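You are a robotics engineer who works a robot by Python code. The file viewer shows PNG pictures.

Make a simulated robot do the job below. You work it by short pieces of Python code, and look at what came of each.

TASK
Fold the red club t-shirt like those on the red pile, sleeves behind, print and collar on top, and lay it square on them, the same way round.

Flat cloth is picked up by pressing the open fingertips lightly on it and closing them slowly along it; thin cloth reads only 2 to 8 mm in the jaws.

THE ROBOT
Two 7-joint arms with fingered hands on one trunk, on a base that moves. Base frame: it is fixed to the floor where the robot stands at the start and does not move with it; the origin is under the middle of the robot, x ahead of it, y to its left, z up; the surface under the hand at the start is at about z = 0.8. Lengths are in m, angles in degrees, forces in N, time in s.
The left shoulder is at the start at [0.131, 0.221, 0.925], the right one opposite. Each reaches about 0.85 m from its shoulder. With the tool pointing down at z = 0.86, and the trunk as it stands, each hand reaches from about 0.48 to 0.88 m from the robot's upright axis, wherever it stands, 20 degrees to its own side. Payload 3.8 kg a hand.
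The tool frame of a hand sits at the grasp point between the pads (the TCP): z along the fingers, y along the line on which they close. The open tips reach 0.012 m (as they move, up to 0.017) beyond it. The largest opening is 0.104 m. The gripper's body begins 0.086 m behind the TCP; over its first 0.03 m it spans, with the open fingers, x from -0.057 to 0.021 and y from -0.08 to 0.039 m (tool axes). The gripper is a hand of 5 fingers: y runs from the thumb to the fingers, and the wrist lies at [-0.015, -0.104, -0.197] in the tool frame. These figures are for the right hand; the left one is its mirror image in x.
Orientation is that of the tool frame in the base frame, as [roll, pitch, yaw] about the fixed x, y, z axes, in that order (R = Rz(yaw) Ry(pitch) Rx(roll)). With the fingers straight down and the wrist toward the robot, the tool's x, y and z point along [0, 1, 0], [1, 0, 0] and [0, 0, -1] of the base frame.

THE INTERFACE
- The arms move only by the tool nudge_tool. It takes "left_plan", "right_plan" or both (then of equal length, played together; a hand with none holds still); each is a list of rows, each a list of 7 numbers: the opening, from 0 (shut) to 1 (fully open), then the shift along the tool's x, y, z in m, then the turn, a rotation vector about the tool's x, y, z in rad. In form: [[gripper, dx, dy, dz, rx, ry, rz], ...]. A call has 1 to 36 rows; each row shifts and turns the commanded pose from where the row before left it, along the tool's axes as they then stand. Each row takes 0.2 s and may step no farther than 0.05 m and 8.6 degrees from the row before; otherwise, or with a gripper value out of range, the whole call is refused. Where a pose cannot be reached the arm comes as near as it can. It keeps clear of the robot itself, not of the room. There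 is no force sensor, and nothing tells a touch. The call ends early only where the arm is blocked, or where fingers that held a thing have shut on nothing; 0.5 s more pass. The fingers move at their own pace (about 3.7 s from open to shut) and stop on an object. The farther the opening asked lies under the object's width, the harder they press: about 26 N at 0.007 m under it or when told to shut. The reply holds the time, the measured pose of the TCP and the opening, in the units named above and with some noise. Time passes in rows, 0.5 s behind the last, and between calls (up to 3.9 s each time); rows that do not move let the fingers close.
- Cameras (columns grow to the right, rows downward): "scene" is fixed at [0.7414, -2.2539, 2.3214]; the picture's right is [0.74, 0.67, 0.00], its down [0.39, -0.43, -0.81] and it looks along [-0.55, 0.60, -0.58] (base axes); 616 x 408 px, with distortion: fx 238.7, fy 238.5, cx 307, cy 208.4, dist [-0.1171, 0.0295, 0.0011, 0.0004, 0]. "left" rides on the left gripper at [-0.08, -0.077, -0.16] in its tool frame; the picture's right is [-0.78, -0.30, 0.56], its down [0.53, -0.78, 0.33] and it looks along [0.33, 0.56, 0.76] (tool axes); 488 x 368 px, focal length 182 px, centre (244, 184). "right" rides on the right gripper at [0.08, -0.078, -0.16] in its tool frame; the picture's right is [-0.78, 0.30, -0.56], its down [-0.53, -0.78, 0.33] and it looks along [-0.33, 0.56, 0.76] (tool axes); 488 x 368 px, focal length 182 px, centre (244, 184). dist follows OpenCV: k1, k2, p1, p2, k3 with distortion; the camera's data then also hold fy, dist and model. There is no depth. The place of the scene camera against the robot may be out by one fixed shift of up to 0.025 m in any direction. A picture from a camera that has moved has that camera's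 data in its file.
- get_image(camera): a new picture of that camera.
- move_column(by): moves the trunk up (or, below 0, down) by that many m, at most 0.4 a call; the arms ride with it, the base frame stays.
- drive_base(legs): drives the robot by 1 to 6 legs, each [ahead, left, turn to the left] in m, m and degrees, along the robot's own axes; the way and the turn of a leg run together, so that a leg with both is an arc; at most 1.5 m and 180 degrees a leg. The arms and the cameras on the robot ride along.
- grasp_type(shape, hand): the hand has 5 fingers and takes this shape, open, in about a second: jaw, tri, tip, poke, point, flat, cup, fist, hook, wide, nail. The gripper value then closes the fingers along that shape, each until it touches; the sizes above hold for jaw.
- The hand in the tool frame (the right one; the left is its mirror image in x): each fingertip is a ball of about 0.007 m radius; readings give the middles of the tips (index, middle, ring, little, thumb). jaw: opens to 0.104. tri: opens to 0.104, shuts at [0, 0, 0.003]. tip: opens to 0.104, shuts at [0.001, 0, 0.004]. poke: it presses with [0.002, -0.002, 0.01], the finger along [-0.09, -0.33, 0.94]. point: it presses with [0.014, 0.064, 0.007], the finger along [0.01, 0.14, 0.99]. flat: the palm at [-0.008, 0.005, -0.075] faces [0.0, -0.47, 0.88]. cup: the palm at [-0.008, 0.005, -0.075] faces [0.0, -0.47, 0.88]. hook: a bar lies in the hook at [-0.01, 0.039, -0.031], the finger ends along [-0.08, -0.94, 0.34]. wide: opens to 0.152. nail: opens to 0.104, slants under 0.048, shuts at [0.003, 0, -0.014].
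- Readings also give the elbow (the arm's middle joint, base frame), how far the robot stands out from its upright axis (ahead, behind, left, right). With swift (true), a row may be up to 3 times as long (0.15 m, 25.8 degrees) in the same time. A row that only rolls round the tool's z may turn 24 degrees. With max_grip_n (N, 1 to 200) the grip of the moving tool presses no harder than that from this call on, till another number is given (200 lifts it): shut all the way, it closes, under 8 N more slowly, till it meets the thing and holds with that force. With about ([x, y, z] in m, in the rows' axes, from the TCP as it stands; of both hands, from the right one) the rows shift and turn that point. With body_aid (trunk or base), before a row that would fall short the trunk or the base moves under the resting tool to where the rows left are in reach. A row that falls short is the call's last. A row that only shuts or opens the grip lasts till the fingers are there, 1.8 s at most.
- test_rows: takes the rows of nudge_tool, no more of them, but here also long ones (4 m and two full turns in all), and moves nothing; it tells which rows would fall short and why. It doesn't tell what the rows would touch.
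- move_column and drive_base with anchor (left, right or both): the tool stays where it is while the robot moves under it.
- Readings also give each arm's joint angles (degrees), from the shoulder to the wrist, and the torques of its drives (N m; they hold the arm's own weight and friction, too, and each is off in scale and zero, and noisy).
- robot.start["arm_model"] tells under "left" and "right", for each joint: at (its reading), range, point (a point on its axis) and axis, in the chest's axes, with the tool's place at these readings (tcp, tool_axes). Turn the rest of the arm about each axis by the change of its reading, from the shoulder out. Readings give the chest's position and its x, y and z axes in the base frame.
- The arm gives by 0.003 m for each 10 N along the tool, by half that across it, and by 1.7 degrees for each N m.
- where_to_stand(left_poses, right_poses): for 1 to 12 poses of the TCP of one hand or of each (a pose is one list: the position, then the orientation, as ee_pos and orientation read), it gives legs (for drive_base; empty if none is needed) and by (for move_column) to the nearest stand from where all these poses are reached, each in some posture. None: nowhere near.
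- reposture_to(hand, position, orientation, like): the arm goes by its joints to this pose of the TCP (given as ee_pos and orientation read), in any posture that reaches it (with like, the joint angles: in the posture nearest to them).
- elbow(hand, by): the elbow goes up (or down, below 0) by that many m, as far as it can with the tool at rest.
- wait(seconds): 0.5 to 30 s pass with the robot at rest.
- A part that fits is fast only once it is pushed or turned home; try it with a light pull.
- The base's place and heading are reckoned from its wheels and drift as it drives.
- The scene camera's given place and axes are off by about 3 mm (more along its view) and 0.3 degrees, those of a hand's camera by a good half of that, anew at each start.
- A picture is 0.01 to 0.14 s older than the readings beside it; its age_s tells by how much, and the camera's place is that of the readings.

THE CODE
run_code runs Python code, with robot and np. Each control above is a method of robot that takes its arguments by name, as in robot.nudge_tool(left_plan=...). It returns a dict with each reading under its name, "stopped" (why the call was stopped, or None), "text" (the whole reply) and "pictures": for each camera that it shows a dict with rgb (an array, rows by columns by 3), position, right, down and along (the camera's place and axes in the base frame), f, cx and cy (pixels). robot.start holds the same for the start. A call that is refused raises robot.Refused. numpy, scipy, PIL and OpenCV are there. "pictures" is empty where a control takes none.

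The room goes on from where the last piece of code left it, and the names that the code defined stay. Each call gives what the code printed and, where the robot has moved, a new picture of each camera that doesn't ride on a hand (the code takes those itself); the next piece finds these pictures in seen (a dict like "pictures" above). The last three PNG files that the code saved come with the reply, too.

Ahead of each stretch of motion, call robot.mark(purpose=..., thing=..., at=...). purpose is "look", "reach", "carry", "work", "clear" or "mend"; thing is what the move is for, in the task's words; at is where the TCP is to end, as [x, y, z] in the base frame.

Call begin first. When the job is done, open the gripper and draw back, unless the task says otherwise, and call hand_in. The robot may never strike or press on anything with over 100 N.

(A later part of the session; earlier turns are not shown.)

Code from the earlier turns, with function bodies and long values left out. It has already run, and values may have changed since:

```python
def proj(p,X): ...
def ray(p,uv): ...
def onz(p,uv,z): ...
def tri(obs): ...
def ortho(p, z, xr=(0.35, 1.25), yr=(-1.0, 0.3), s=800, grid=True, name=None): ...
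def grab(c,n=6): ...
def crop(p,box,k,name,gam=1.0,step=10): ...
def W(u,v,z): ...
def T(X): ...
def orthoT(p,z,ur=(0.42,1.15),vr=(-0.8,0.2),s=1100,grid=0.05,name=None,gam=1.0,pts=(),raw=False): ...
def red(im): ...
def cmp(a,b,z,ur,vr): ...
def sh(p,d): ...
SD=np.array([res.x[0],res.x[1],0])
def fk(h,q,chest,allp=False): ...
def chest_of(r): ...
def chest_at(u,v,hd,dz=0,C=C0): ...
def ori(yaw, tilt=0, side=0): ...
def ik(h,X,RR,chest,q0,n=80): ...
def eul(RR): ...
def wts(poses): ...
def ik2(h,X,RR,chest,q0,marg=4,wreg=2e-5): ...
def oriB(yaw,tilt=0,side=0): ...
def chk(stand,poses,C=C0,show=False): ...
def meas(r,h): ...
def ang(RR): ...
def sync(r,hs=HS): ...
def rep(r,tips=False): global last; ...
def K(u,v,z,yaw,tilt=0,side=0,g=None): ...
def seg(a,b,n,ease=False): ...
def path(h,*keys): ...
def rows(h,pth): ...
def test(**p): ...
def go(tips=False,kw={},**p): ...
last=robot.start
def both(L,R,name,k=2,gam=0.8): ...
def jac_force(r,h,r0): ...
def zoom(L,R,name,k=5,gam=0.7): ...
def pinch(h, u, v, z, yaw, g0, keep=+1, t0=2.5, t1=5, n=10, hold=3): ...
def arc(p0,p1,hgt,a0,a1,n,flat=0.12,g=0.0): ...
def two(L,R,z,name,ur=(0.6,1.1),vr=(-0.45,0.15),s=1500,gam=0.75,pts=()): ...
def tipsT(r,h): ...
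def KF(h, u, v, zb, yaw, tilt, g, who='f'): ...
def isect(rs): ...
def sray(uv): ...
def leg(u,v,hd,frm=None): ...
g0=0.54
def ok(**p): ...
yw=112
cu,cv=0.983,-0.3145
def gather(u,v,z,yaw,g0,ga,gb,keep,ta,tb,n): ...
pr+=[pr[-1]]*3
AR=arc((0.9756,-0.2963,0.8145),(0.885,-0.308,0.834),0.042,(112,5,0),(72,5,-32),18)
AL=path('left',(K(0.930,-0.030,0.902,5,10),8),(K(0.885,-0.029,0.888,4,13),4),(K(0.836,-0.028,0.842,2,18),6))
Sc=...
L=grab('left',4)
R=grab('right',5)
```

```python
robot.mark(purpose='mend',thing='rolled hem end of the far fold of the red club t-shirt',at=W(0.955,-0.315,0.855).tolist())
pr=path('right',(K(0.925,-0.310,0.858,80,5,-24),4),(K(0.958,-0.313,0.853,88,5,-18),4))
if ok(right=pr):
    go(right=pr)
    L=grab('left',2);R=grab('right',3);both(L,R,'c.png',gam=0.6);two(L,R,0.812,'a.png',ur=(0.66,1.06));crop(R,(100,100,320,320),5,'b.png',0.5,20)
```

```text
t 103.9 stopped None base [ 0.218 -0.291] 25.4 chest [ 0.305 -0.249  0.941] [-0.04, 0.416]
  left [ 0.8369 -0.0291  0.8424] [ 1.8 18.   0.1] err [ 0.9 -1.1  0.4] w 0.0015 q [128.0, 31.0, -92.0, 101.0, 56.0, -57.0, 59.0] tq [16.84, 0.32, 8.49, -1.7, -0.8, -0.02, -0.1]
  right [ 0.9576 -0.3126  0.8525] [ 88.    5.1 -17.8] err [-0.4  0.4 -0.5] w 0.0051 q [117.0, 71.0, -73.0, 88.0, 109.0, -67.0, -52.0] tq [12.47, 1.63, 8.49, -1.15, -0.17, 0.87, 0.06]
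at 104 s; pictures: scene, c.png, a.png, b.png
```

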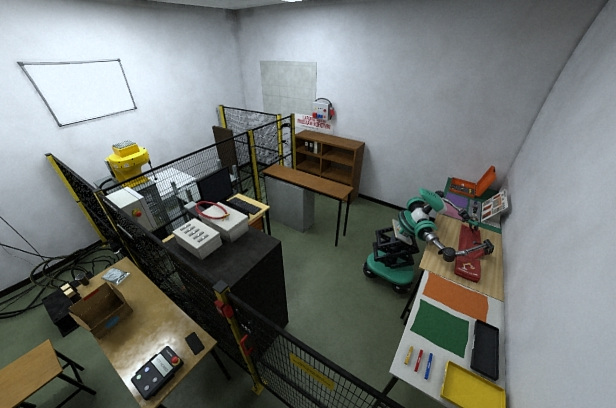

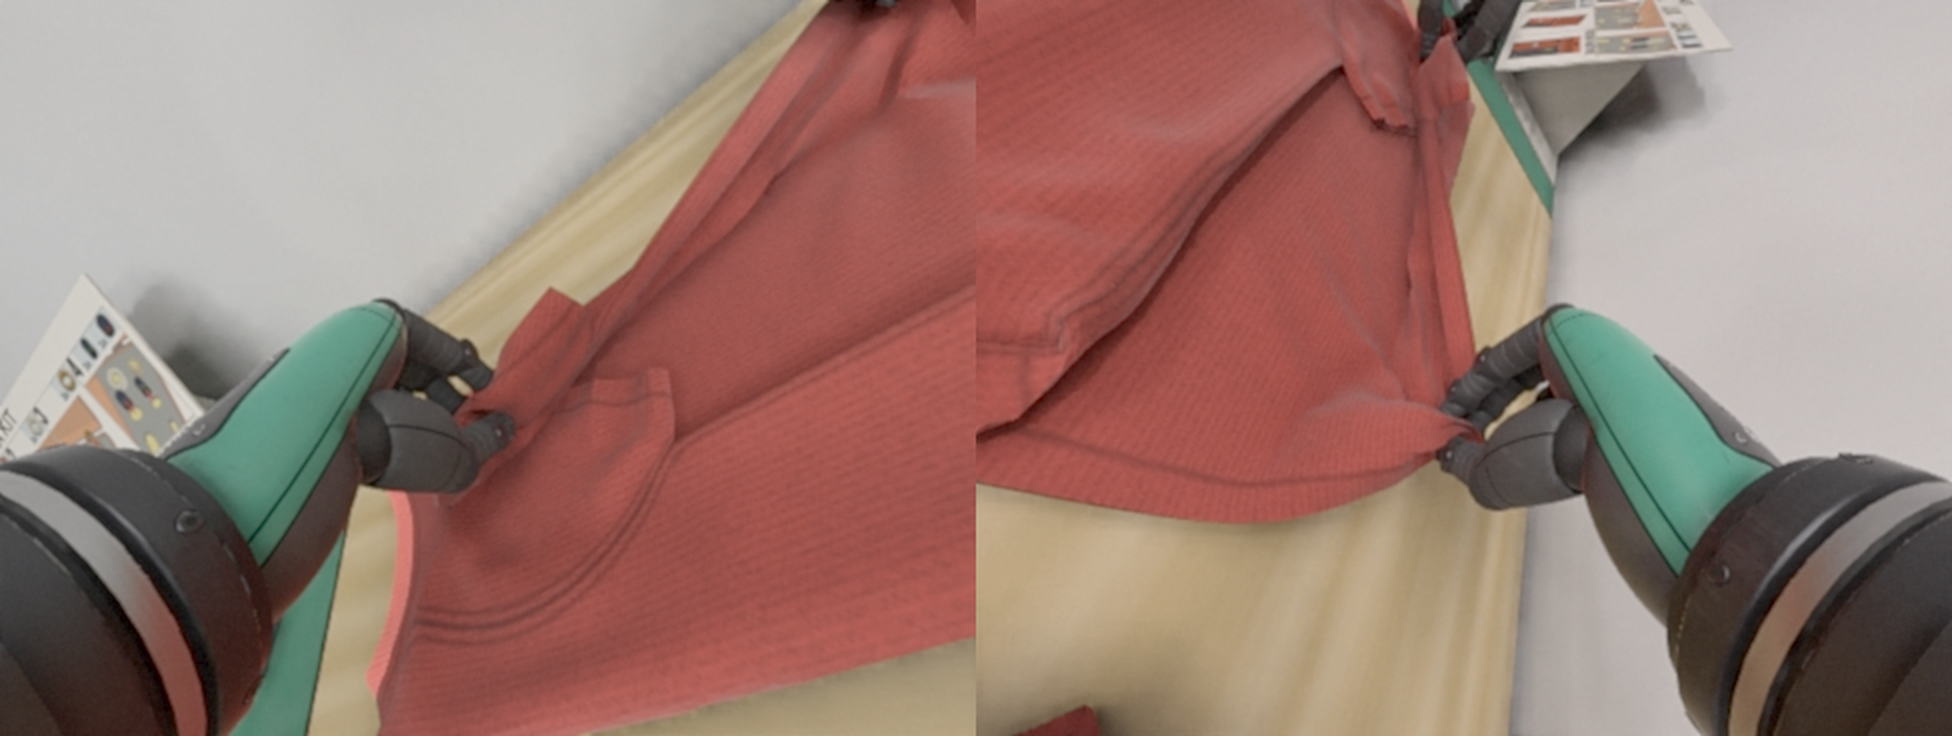

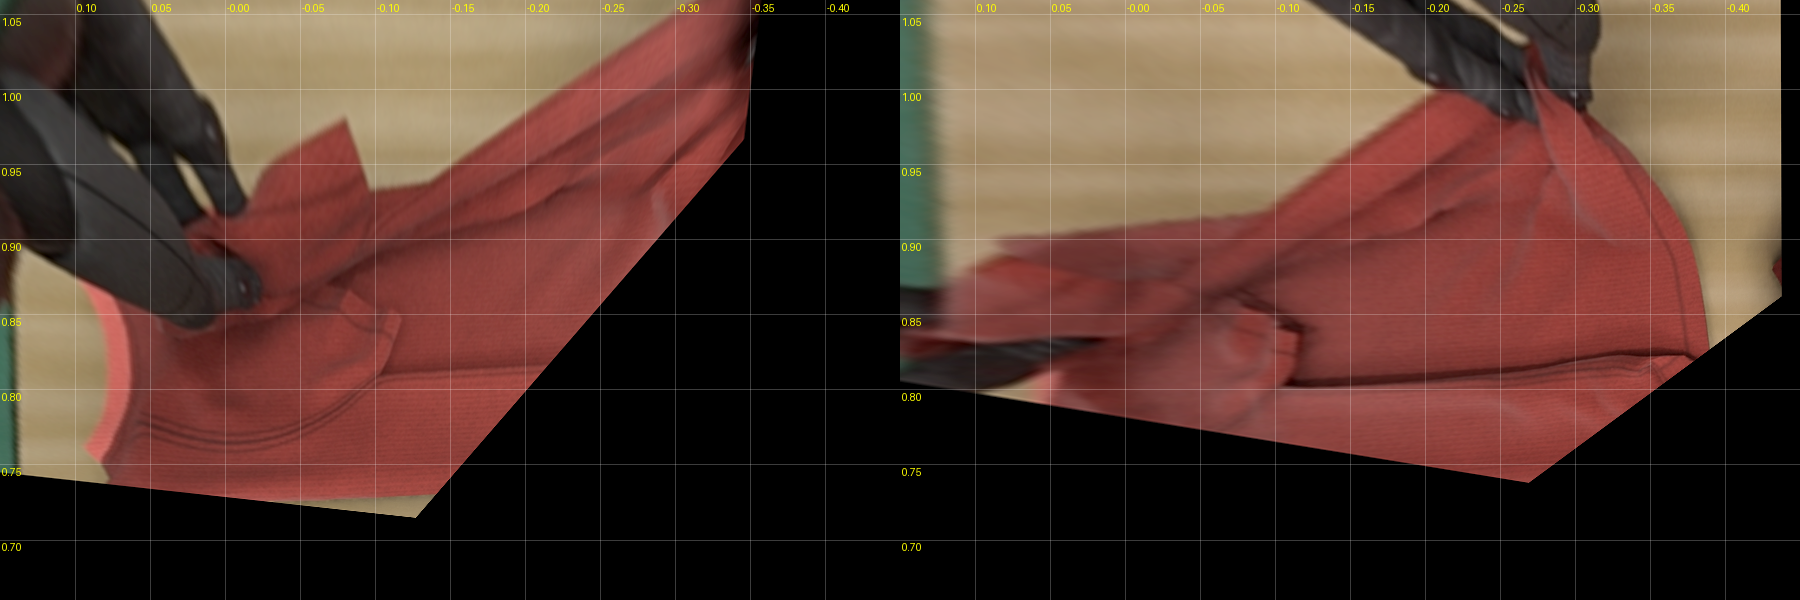

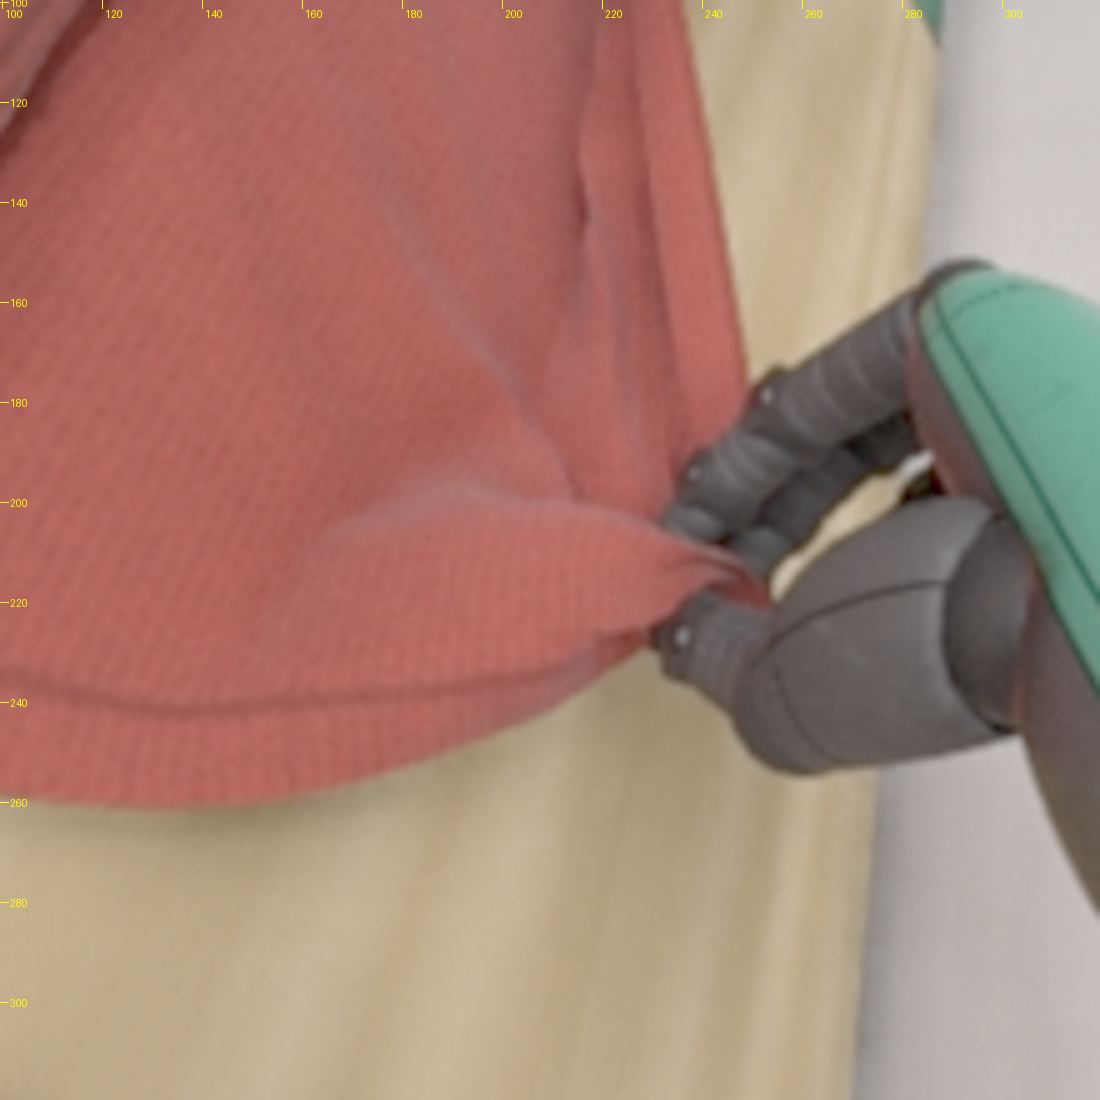

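```python
pr=path('right',(K(0.960,-0.332,0.850,86,0,-16,g=0.34),7),(K(0.962,-0.334,0.885,70,0,-10,g=0.38),3),(K(0.965,-0.33,0.89,25,2,0,g=0.40),6))
if ok(right=pr):
    go(right=pr)
    L=grab('left',2);R=grab('right',3);both(L,R,'c.png',gam=0.6);two(L,R,0.812,'a.png',ur=(0.66,1.06));crop(R,(100,100,320,320),5,'b.png',0.5,20)
```

```text
t 107.8 stopped None base [ 0.218 -0.291] 25.4 chest [ 0.304 -0.249  0.941] [-0.04, 0.416]
  left [ 0.8367 -0.0288  0.8423] [ 1.8 18.   0.2] err [ 0.7 -0.8  0.3] w 0.0015 q [128.0, 31.0, -92.0, 101.0, 56.0, -57.0, 59.0] tq [17.45, -0.38, 9.09, -0.87, -0.71, 0.41, -0.03]
  right [ 0.9653 -0.3301  0.8903] [24.9  2.1  0. ] err [ 0.3 -0.1  0.3] w 0.0405 q [129.0, 69.0, -80.0, 94.0, 79.0, -77.0, 26.0] tq [13.26, -2.43, 8.28, -1.09, -0.25, 0.72, 0.04]
at 108 s; pictures: scene, c.png, a.png, b.png
```

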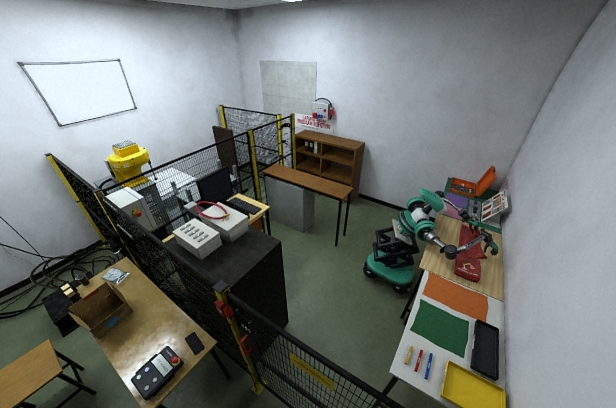

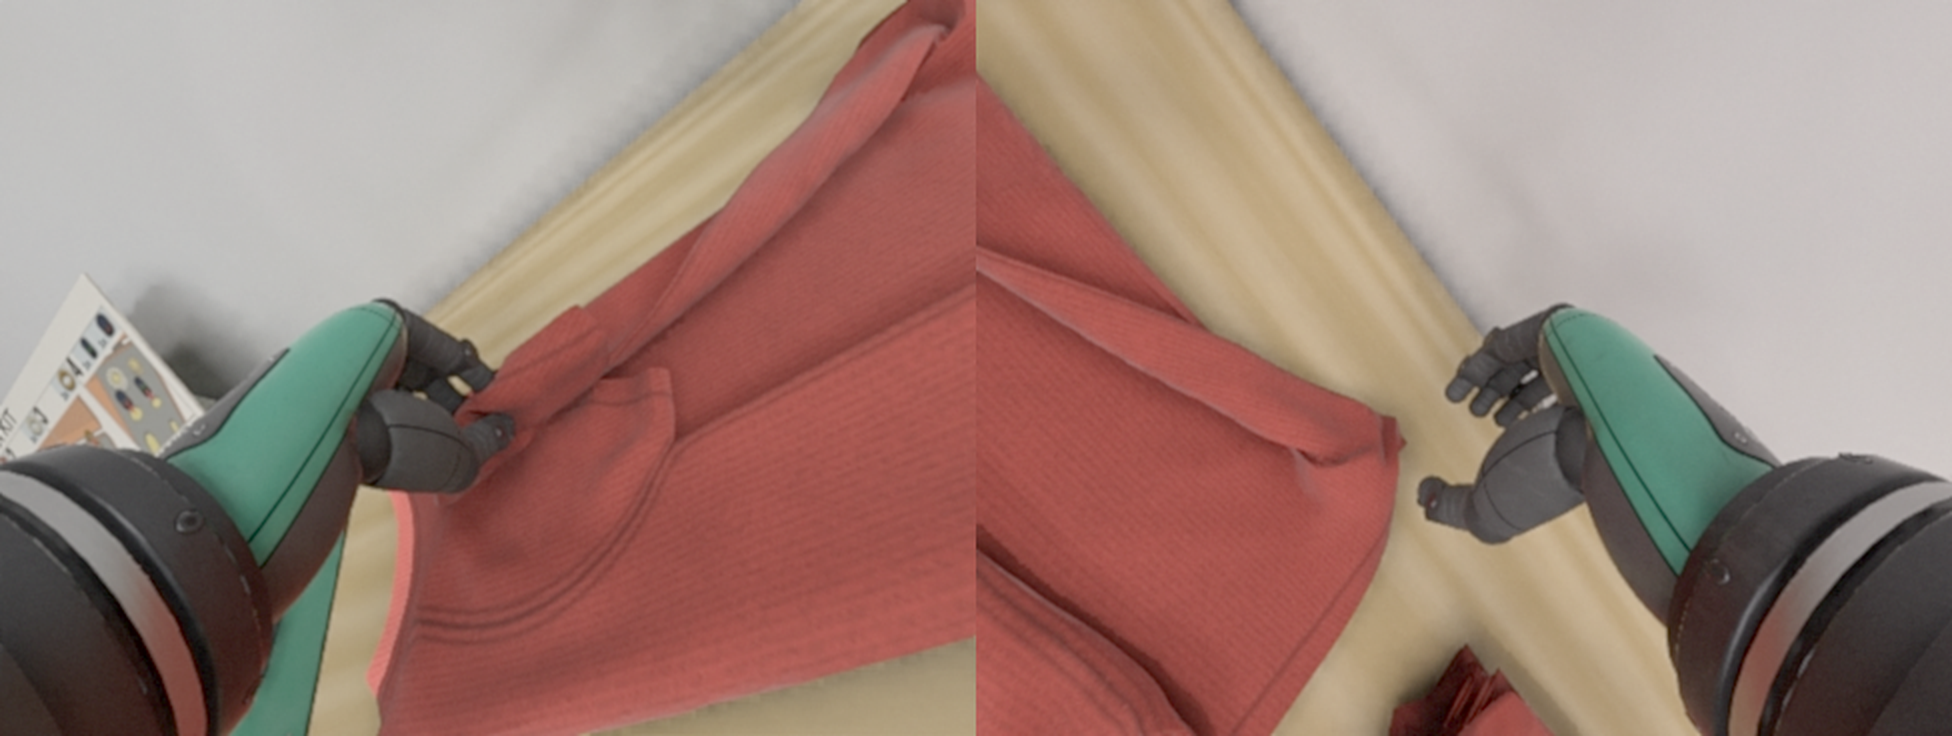

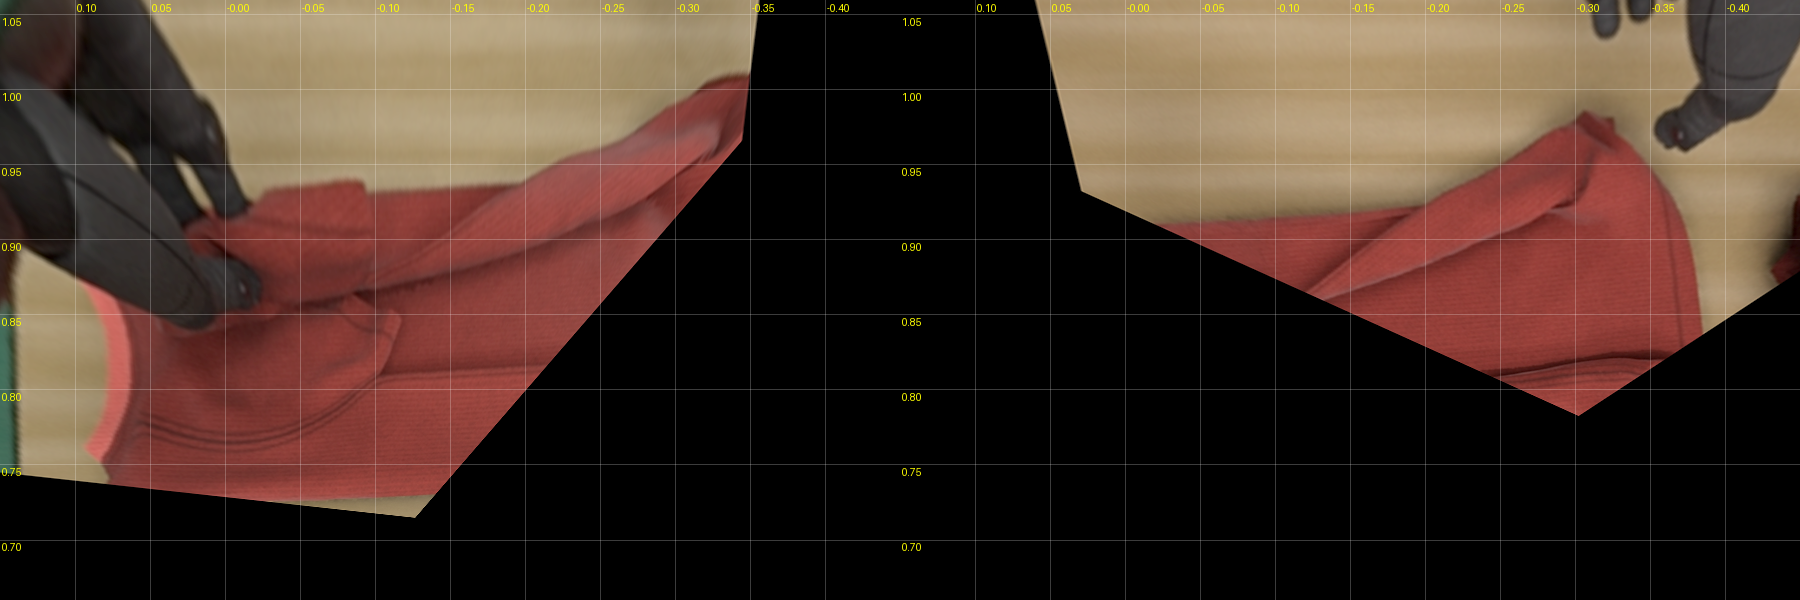

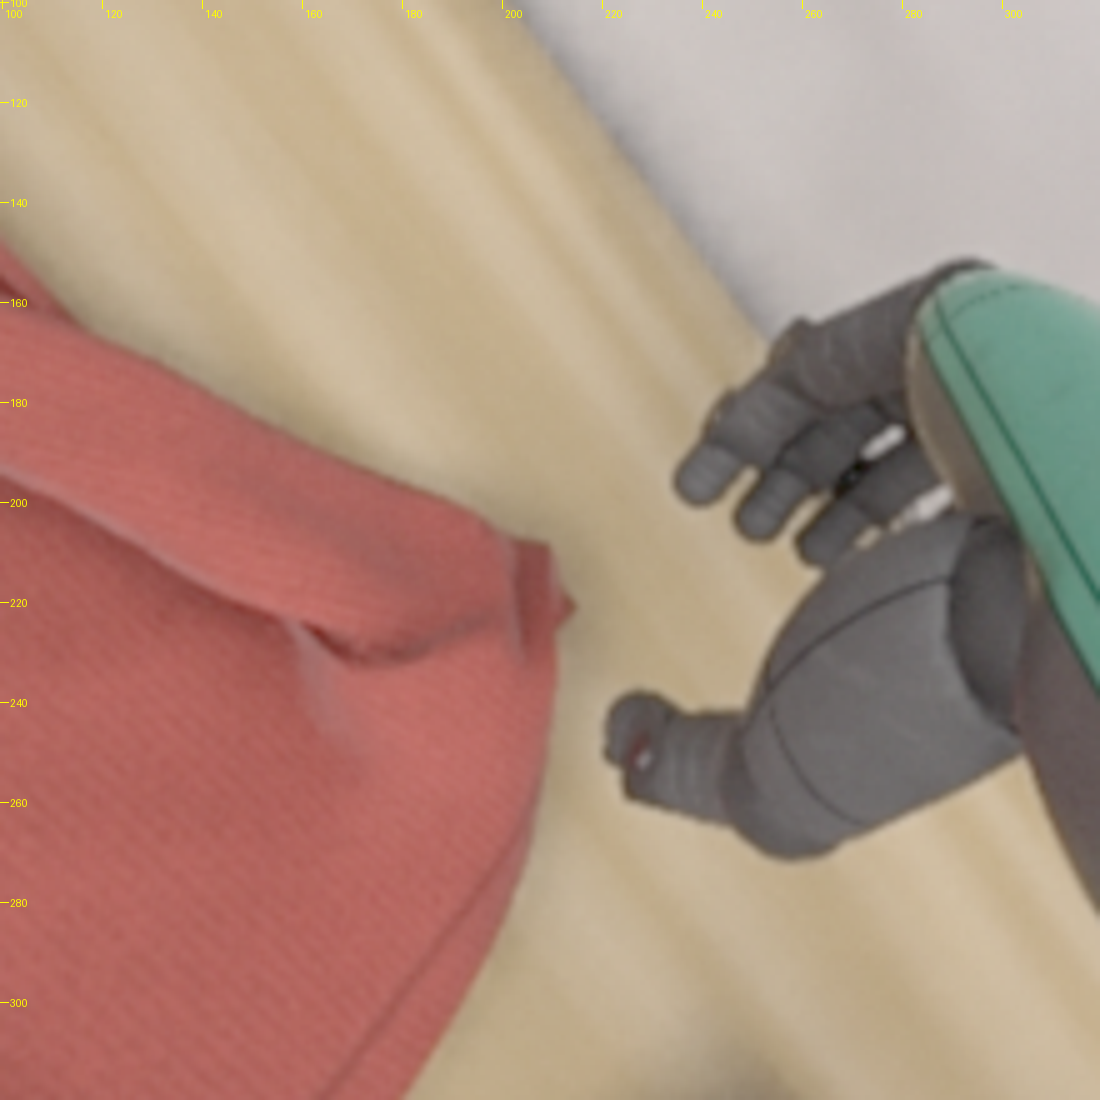

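```python
Ra=R
def KI(u,v,zb,yaw,tilt,side,g):
    RR=ori(yaw,tilt,side); return (W(u,v,zb)-RR@np.array([0.006,0.007+g*0.052,0.004]),RR,g)
print(T(onz(R,(214,221),0.808)))
pr=path('right',(KI(0.982,-0.338,0.842,25,-18,-10,0.36),5))
if ok(right=pr):
    go(right=pr,tips=True)
    R=grab('right',4);crop(R,(140,120,320,300),6,'b.png',0.5,10);orthoT(R,0.81,(0.86,1.06),(-0.42,-0.18),4000,grid=0.02,gam=0.55,name='a.png',pts=tipsT(last,'right'))
    print(T(R['position']),T(Ra['position']))
```

```text
[ 0.98230482 -0.32527893  0.808     ]
t 109.2 stopped None base [ 0.218 -0.291] 25.4 chest [ 0.305 -0.249  0.941] [-0.04, 0.416]
  left [ 0.8367 -0.0288  0.8425] [ 1.7 18.   0.2] err [ 0.7 -0.8  0.5] w 0.0015 q [128.0, 31.0, -92.0, 101.0, 56.0, -57.0, 59.0] tq [17.03, -0.21, 9.09, -1.16, -0.75, 0.46, -0.02]
     tips [[-0.0101, 0.0132, 0.0047], [0.0115, 0.004, 0.0019], [0.0271, 0.0033, -0.0002], [0.0416, 0.0048, -0.0118], [-0.0044, 0.0015, 0.0001]]
  right [ 0.9631 -0.3525  0.8542] [ 25.  -17.9  -9.9] err [-0.3 -0.1 -0.5] w 0.0378 q [129.0, 57.0, -84.0, 79.0, 79.0, -93.0, 16.0] tq [14.94, -2.28, 7.48, -0.4, -0.36, 0.37, 0.1]
     tips [[0.0056, 0.0262, 0.0044], [-0.0105, 0.0268, 0.0042], [-0.027, 0.0273, 0.0007], [-0.0424, 0.0291, -0.012], [-0.0005, -0.027, 0.0029]]
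[ 0.89168162 -0.26835971  1.0157    ] [ 0.85547129 -0.29228589  1.0479    ]
at 109 s; pictures: scene, b.png, a.png
```

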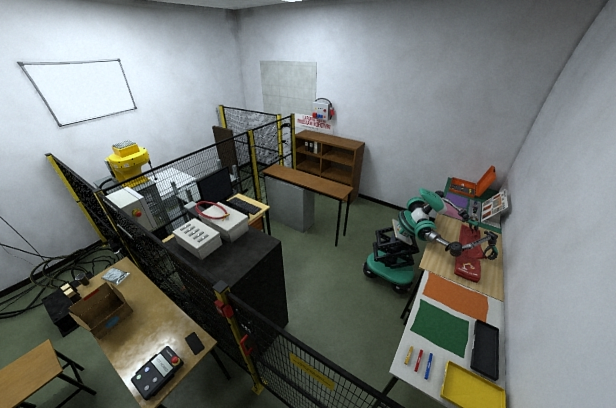

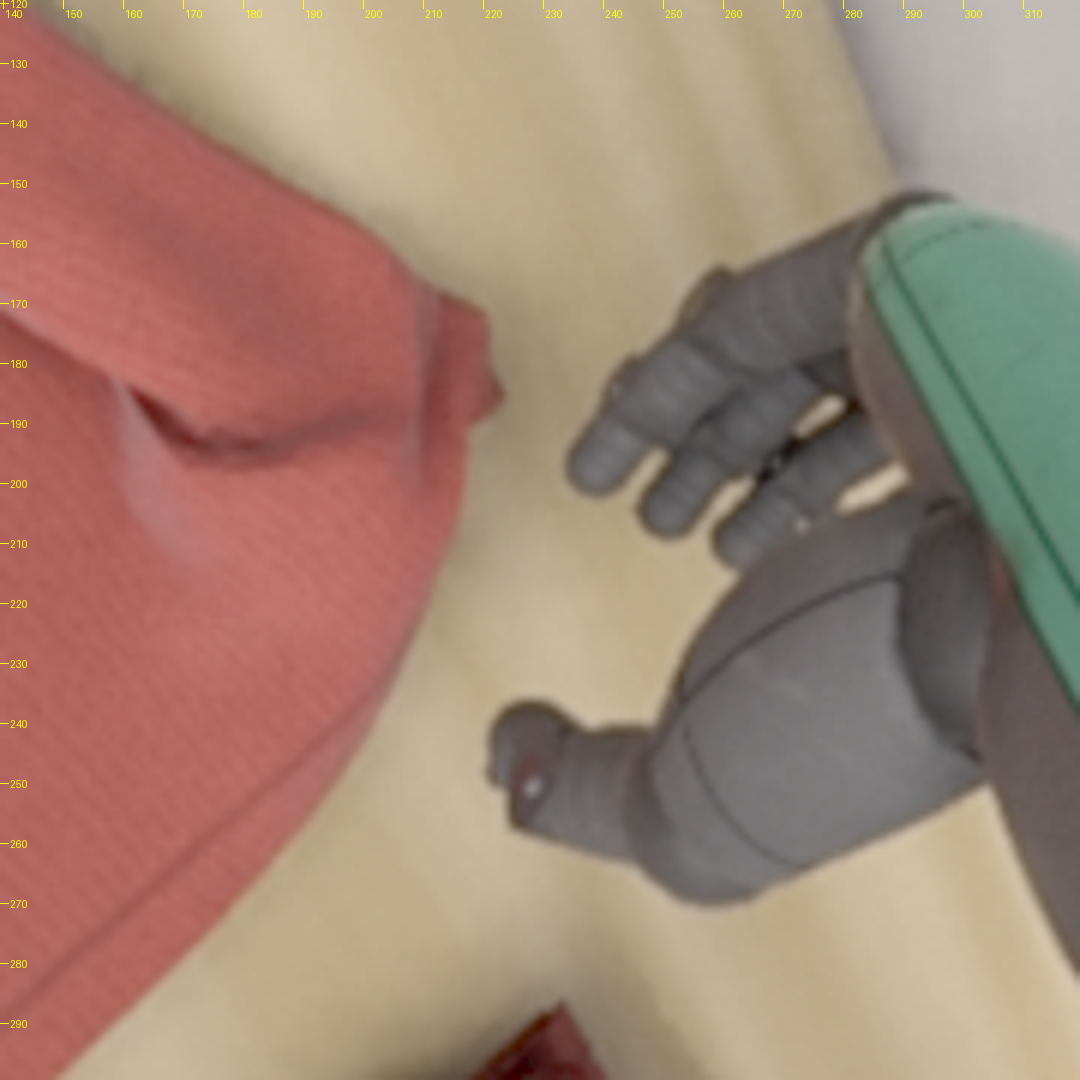

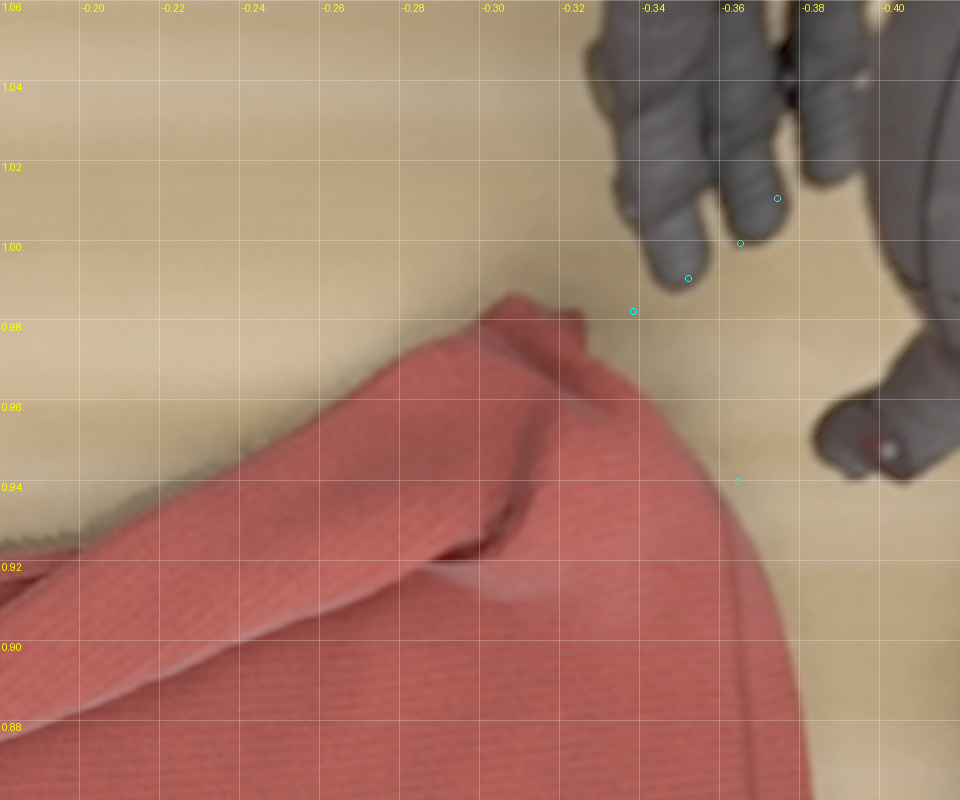

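```python
r_air=last
pr=path('right',(KI(0.980,-0.329,0.822,25,-18,-10,0.36),3),(KI(0.977,-0.323,0.8118,25,-18,-10,0.36),3),(KI(0.994,-0.362,0.8118,25,-18,-10,0.36),8))
if ok(right=pr):
    go(right=pr,tips=True);print(jac_force(last,'right',r_air))
    L=grab('left',2);R=grab('right',4);crop(R,(100,80,320,300),5,'b.png',0.5,10);orthoT(R,0.81,(0.86,1.06),(-0.42,-0.18),4000,grid=0.02,gam=0.55,name='a.png',pts=tipsT(last,'right'));both(L,R,'c.png',gam=0.6)
```

```text
t 112.2 stopped None base [ 0.218 -0.291] 25.4 chest [ 0.304 -0.249  0.941] [-0.04, 0.416]
  left [ 0.8362 -0.0285  0.8427] [ 1.8 18.1  0.1] err [ 0.2 -0.5  0.7] w 0.0015 q [128.0, 31.0, -92.0, 101.0, 56.0, -57.0, 59.0] tq [16.33, 0.27, 8.81, -1.02, -0.81, 0.47, -0.03]
     tips [[-0.0101, 0.0132, 0.0047], [0.0115, 0.004, 0.0019], [0.0271, 0.0033, -0.0002], [0.0416, 0.0048, -0.0118], [-0.0044, 0.0015, 0.0001]]
  right [ 0.9745 -0.374   0.8264] [ 25.2 -17.6  -9.7] err [-0.9  2.4  1.9] w 0.0378 q [126.0, 60.0, -85.0, 79.0, 79.0, -89.0, 13.0] tq [11.67, -0.14, 6.27, -1.16, -0.45, 0.13, 0.0]
     tips [[0.0056, 0.0262, 0.0044], [-0.0105, 0.0268, 0.0042], [-0.027, 0.0273, 0.0007], [-0.0424, 0.0291, -0.012], [-0.0005, -0.027, 0.0029]]
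[ 0.5 -3.  -5. ]
at 112 s; pictures: scene, b.png, a.png, c.png
```

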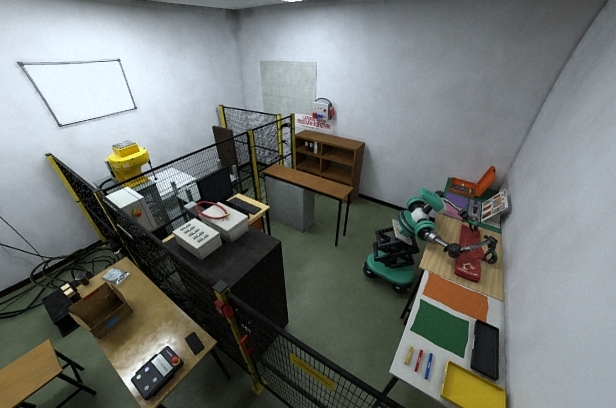

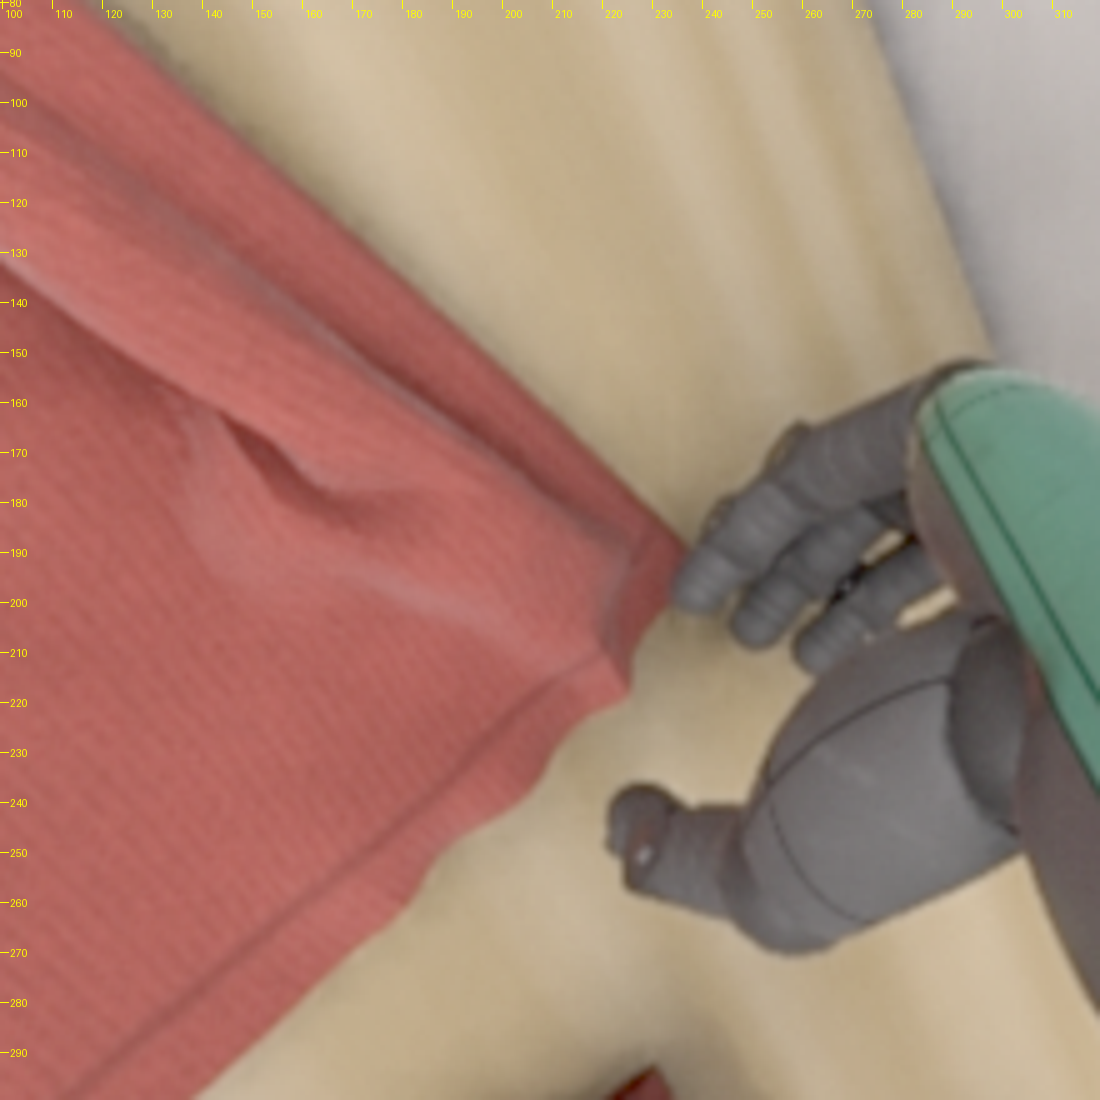

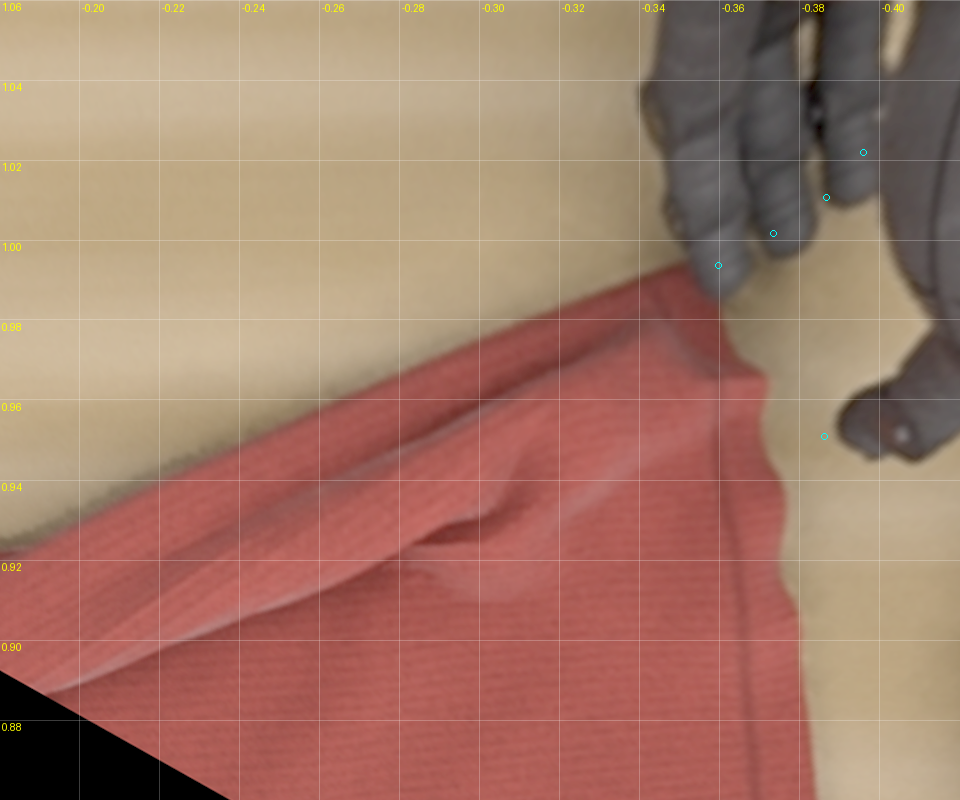

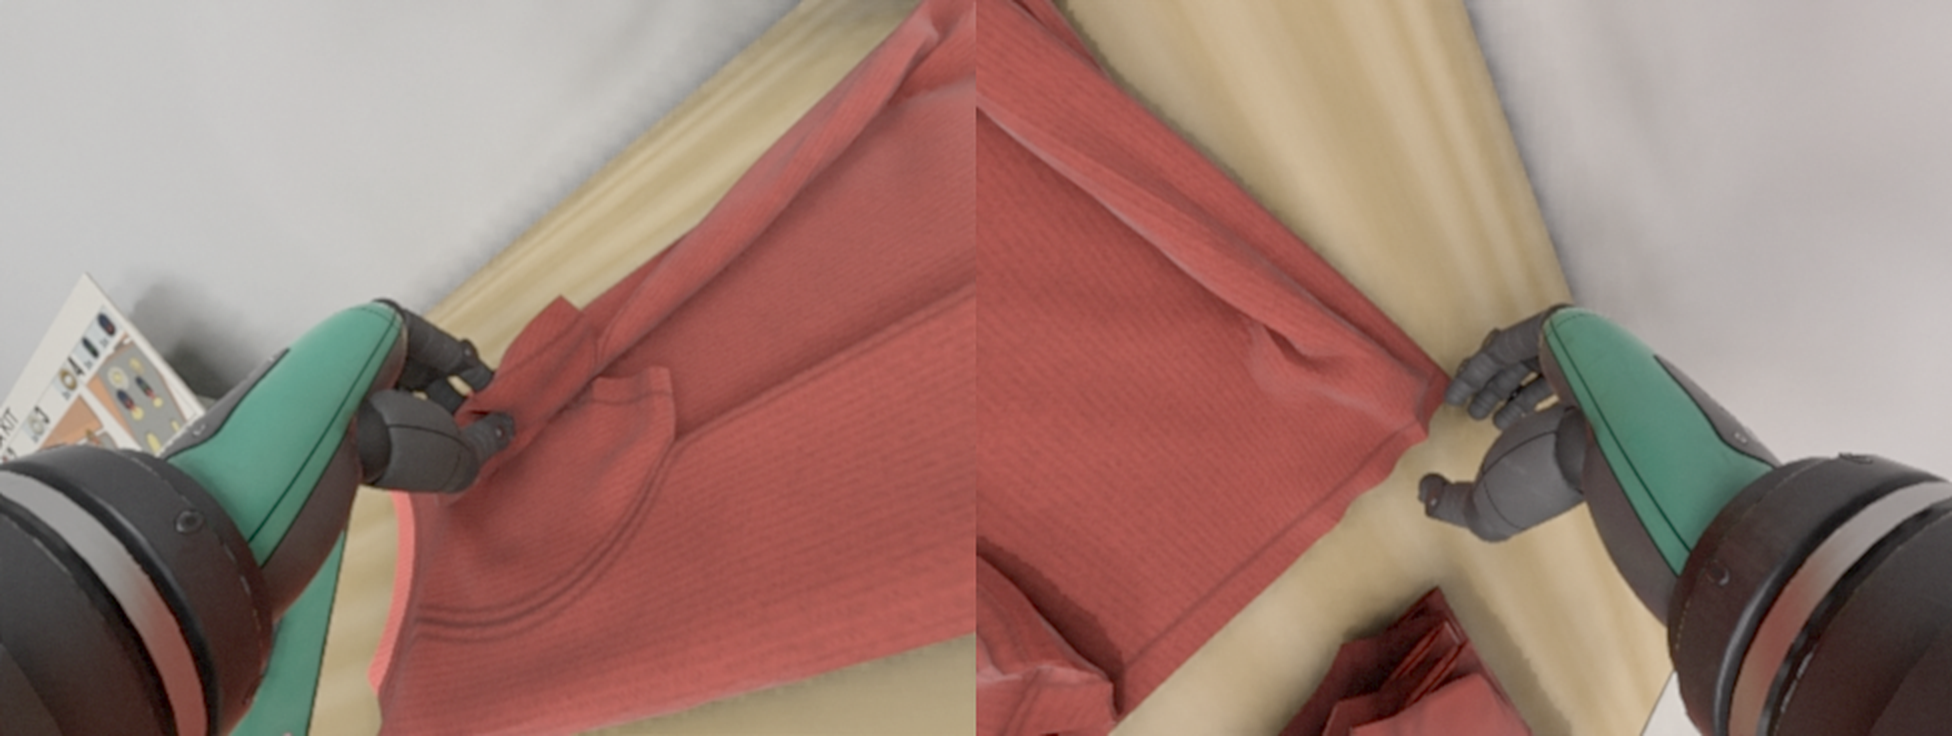

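```python
L=grab('left',4)
crop(L,(280,0,488,190),6,'a.png',0.55,10);crop(R,(0,0,260,220),5,'b.png',0.55,10)
two(L,R,0.805,'c.png',ur=(0.76,1.16))
print(T(L['position']),T(R['position']))
```

```text
[ 0.71561247 -0.11321454  0.9706    ] [ 0.90189979 -0.2909535   0.9881    ]
at 112 s; pictures: a.png, b.png, c.png
```

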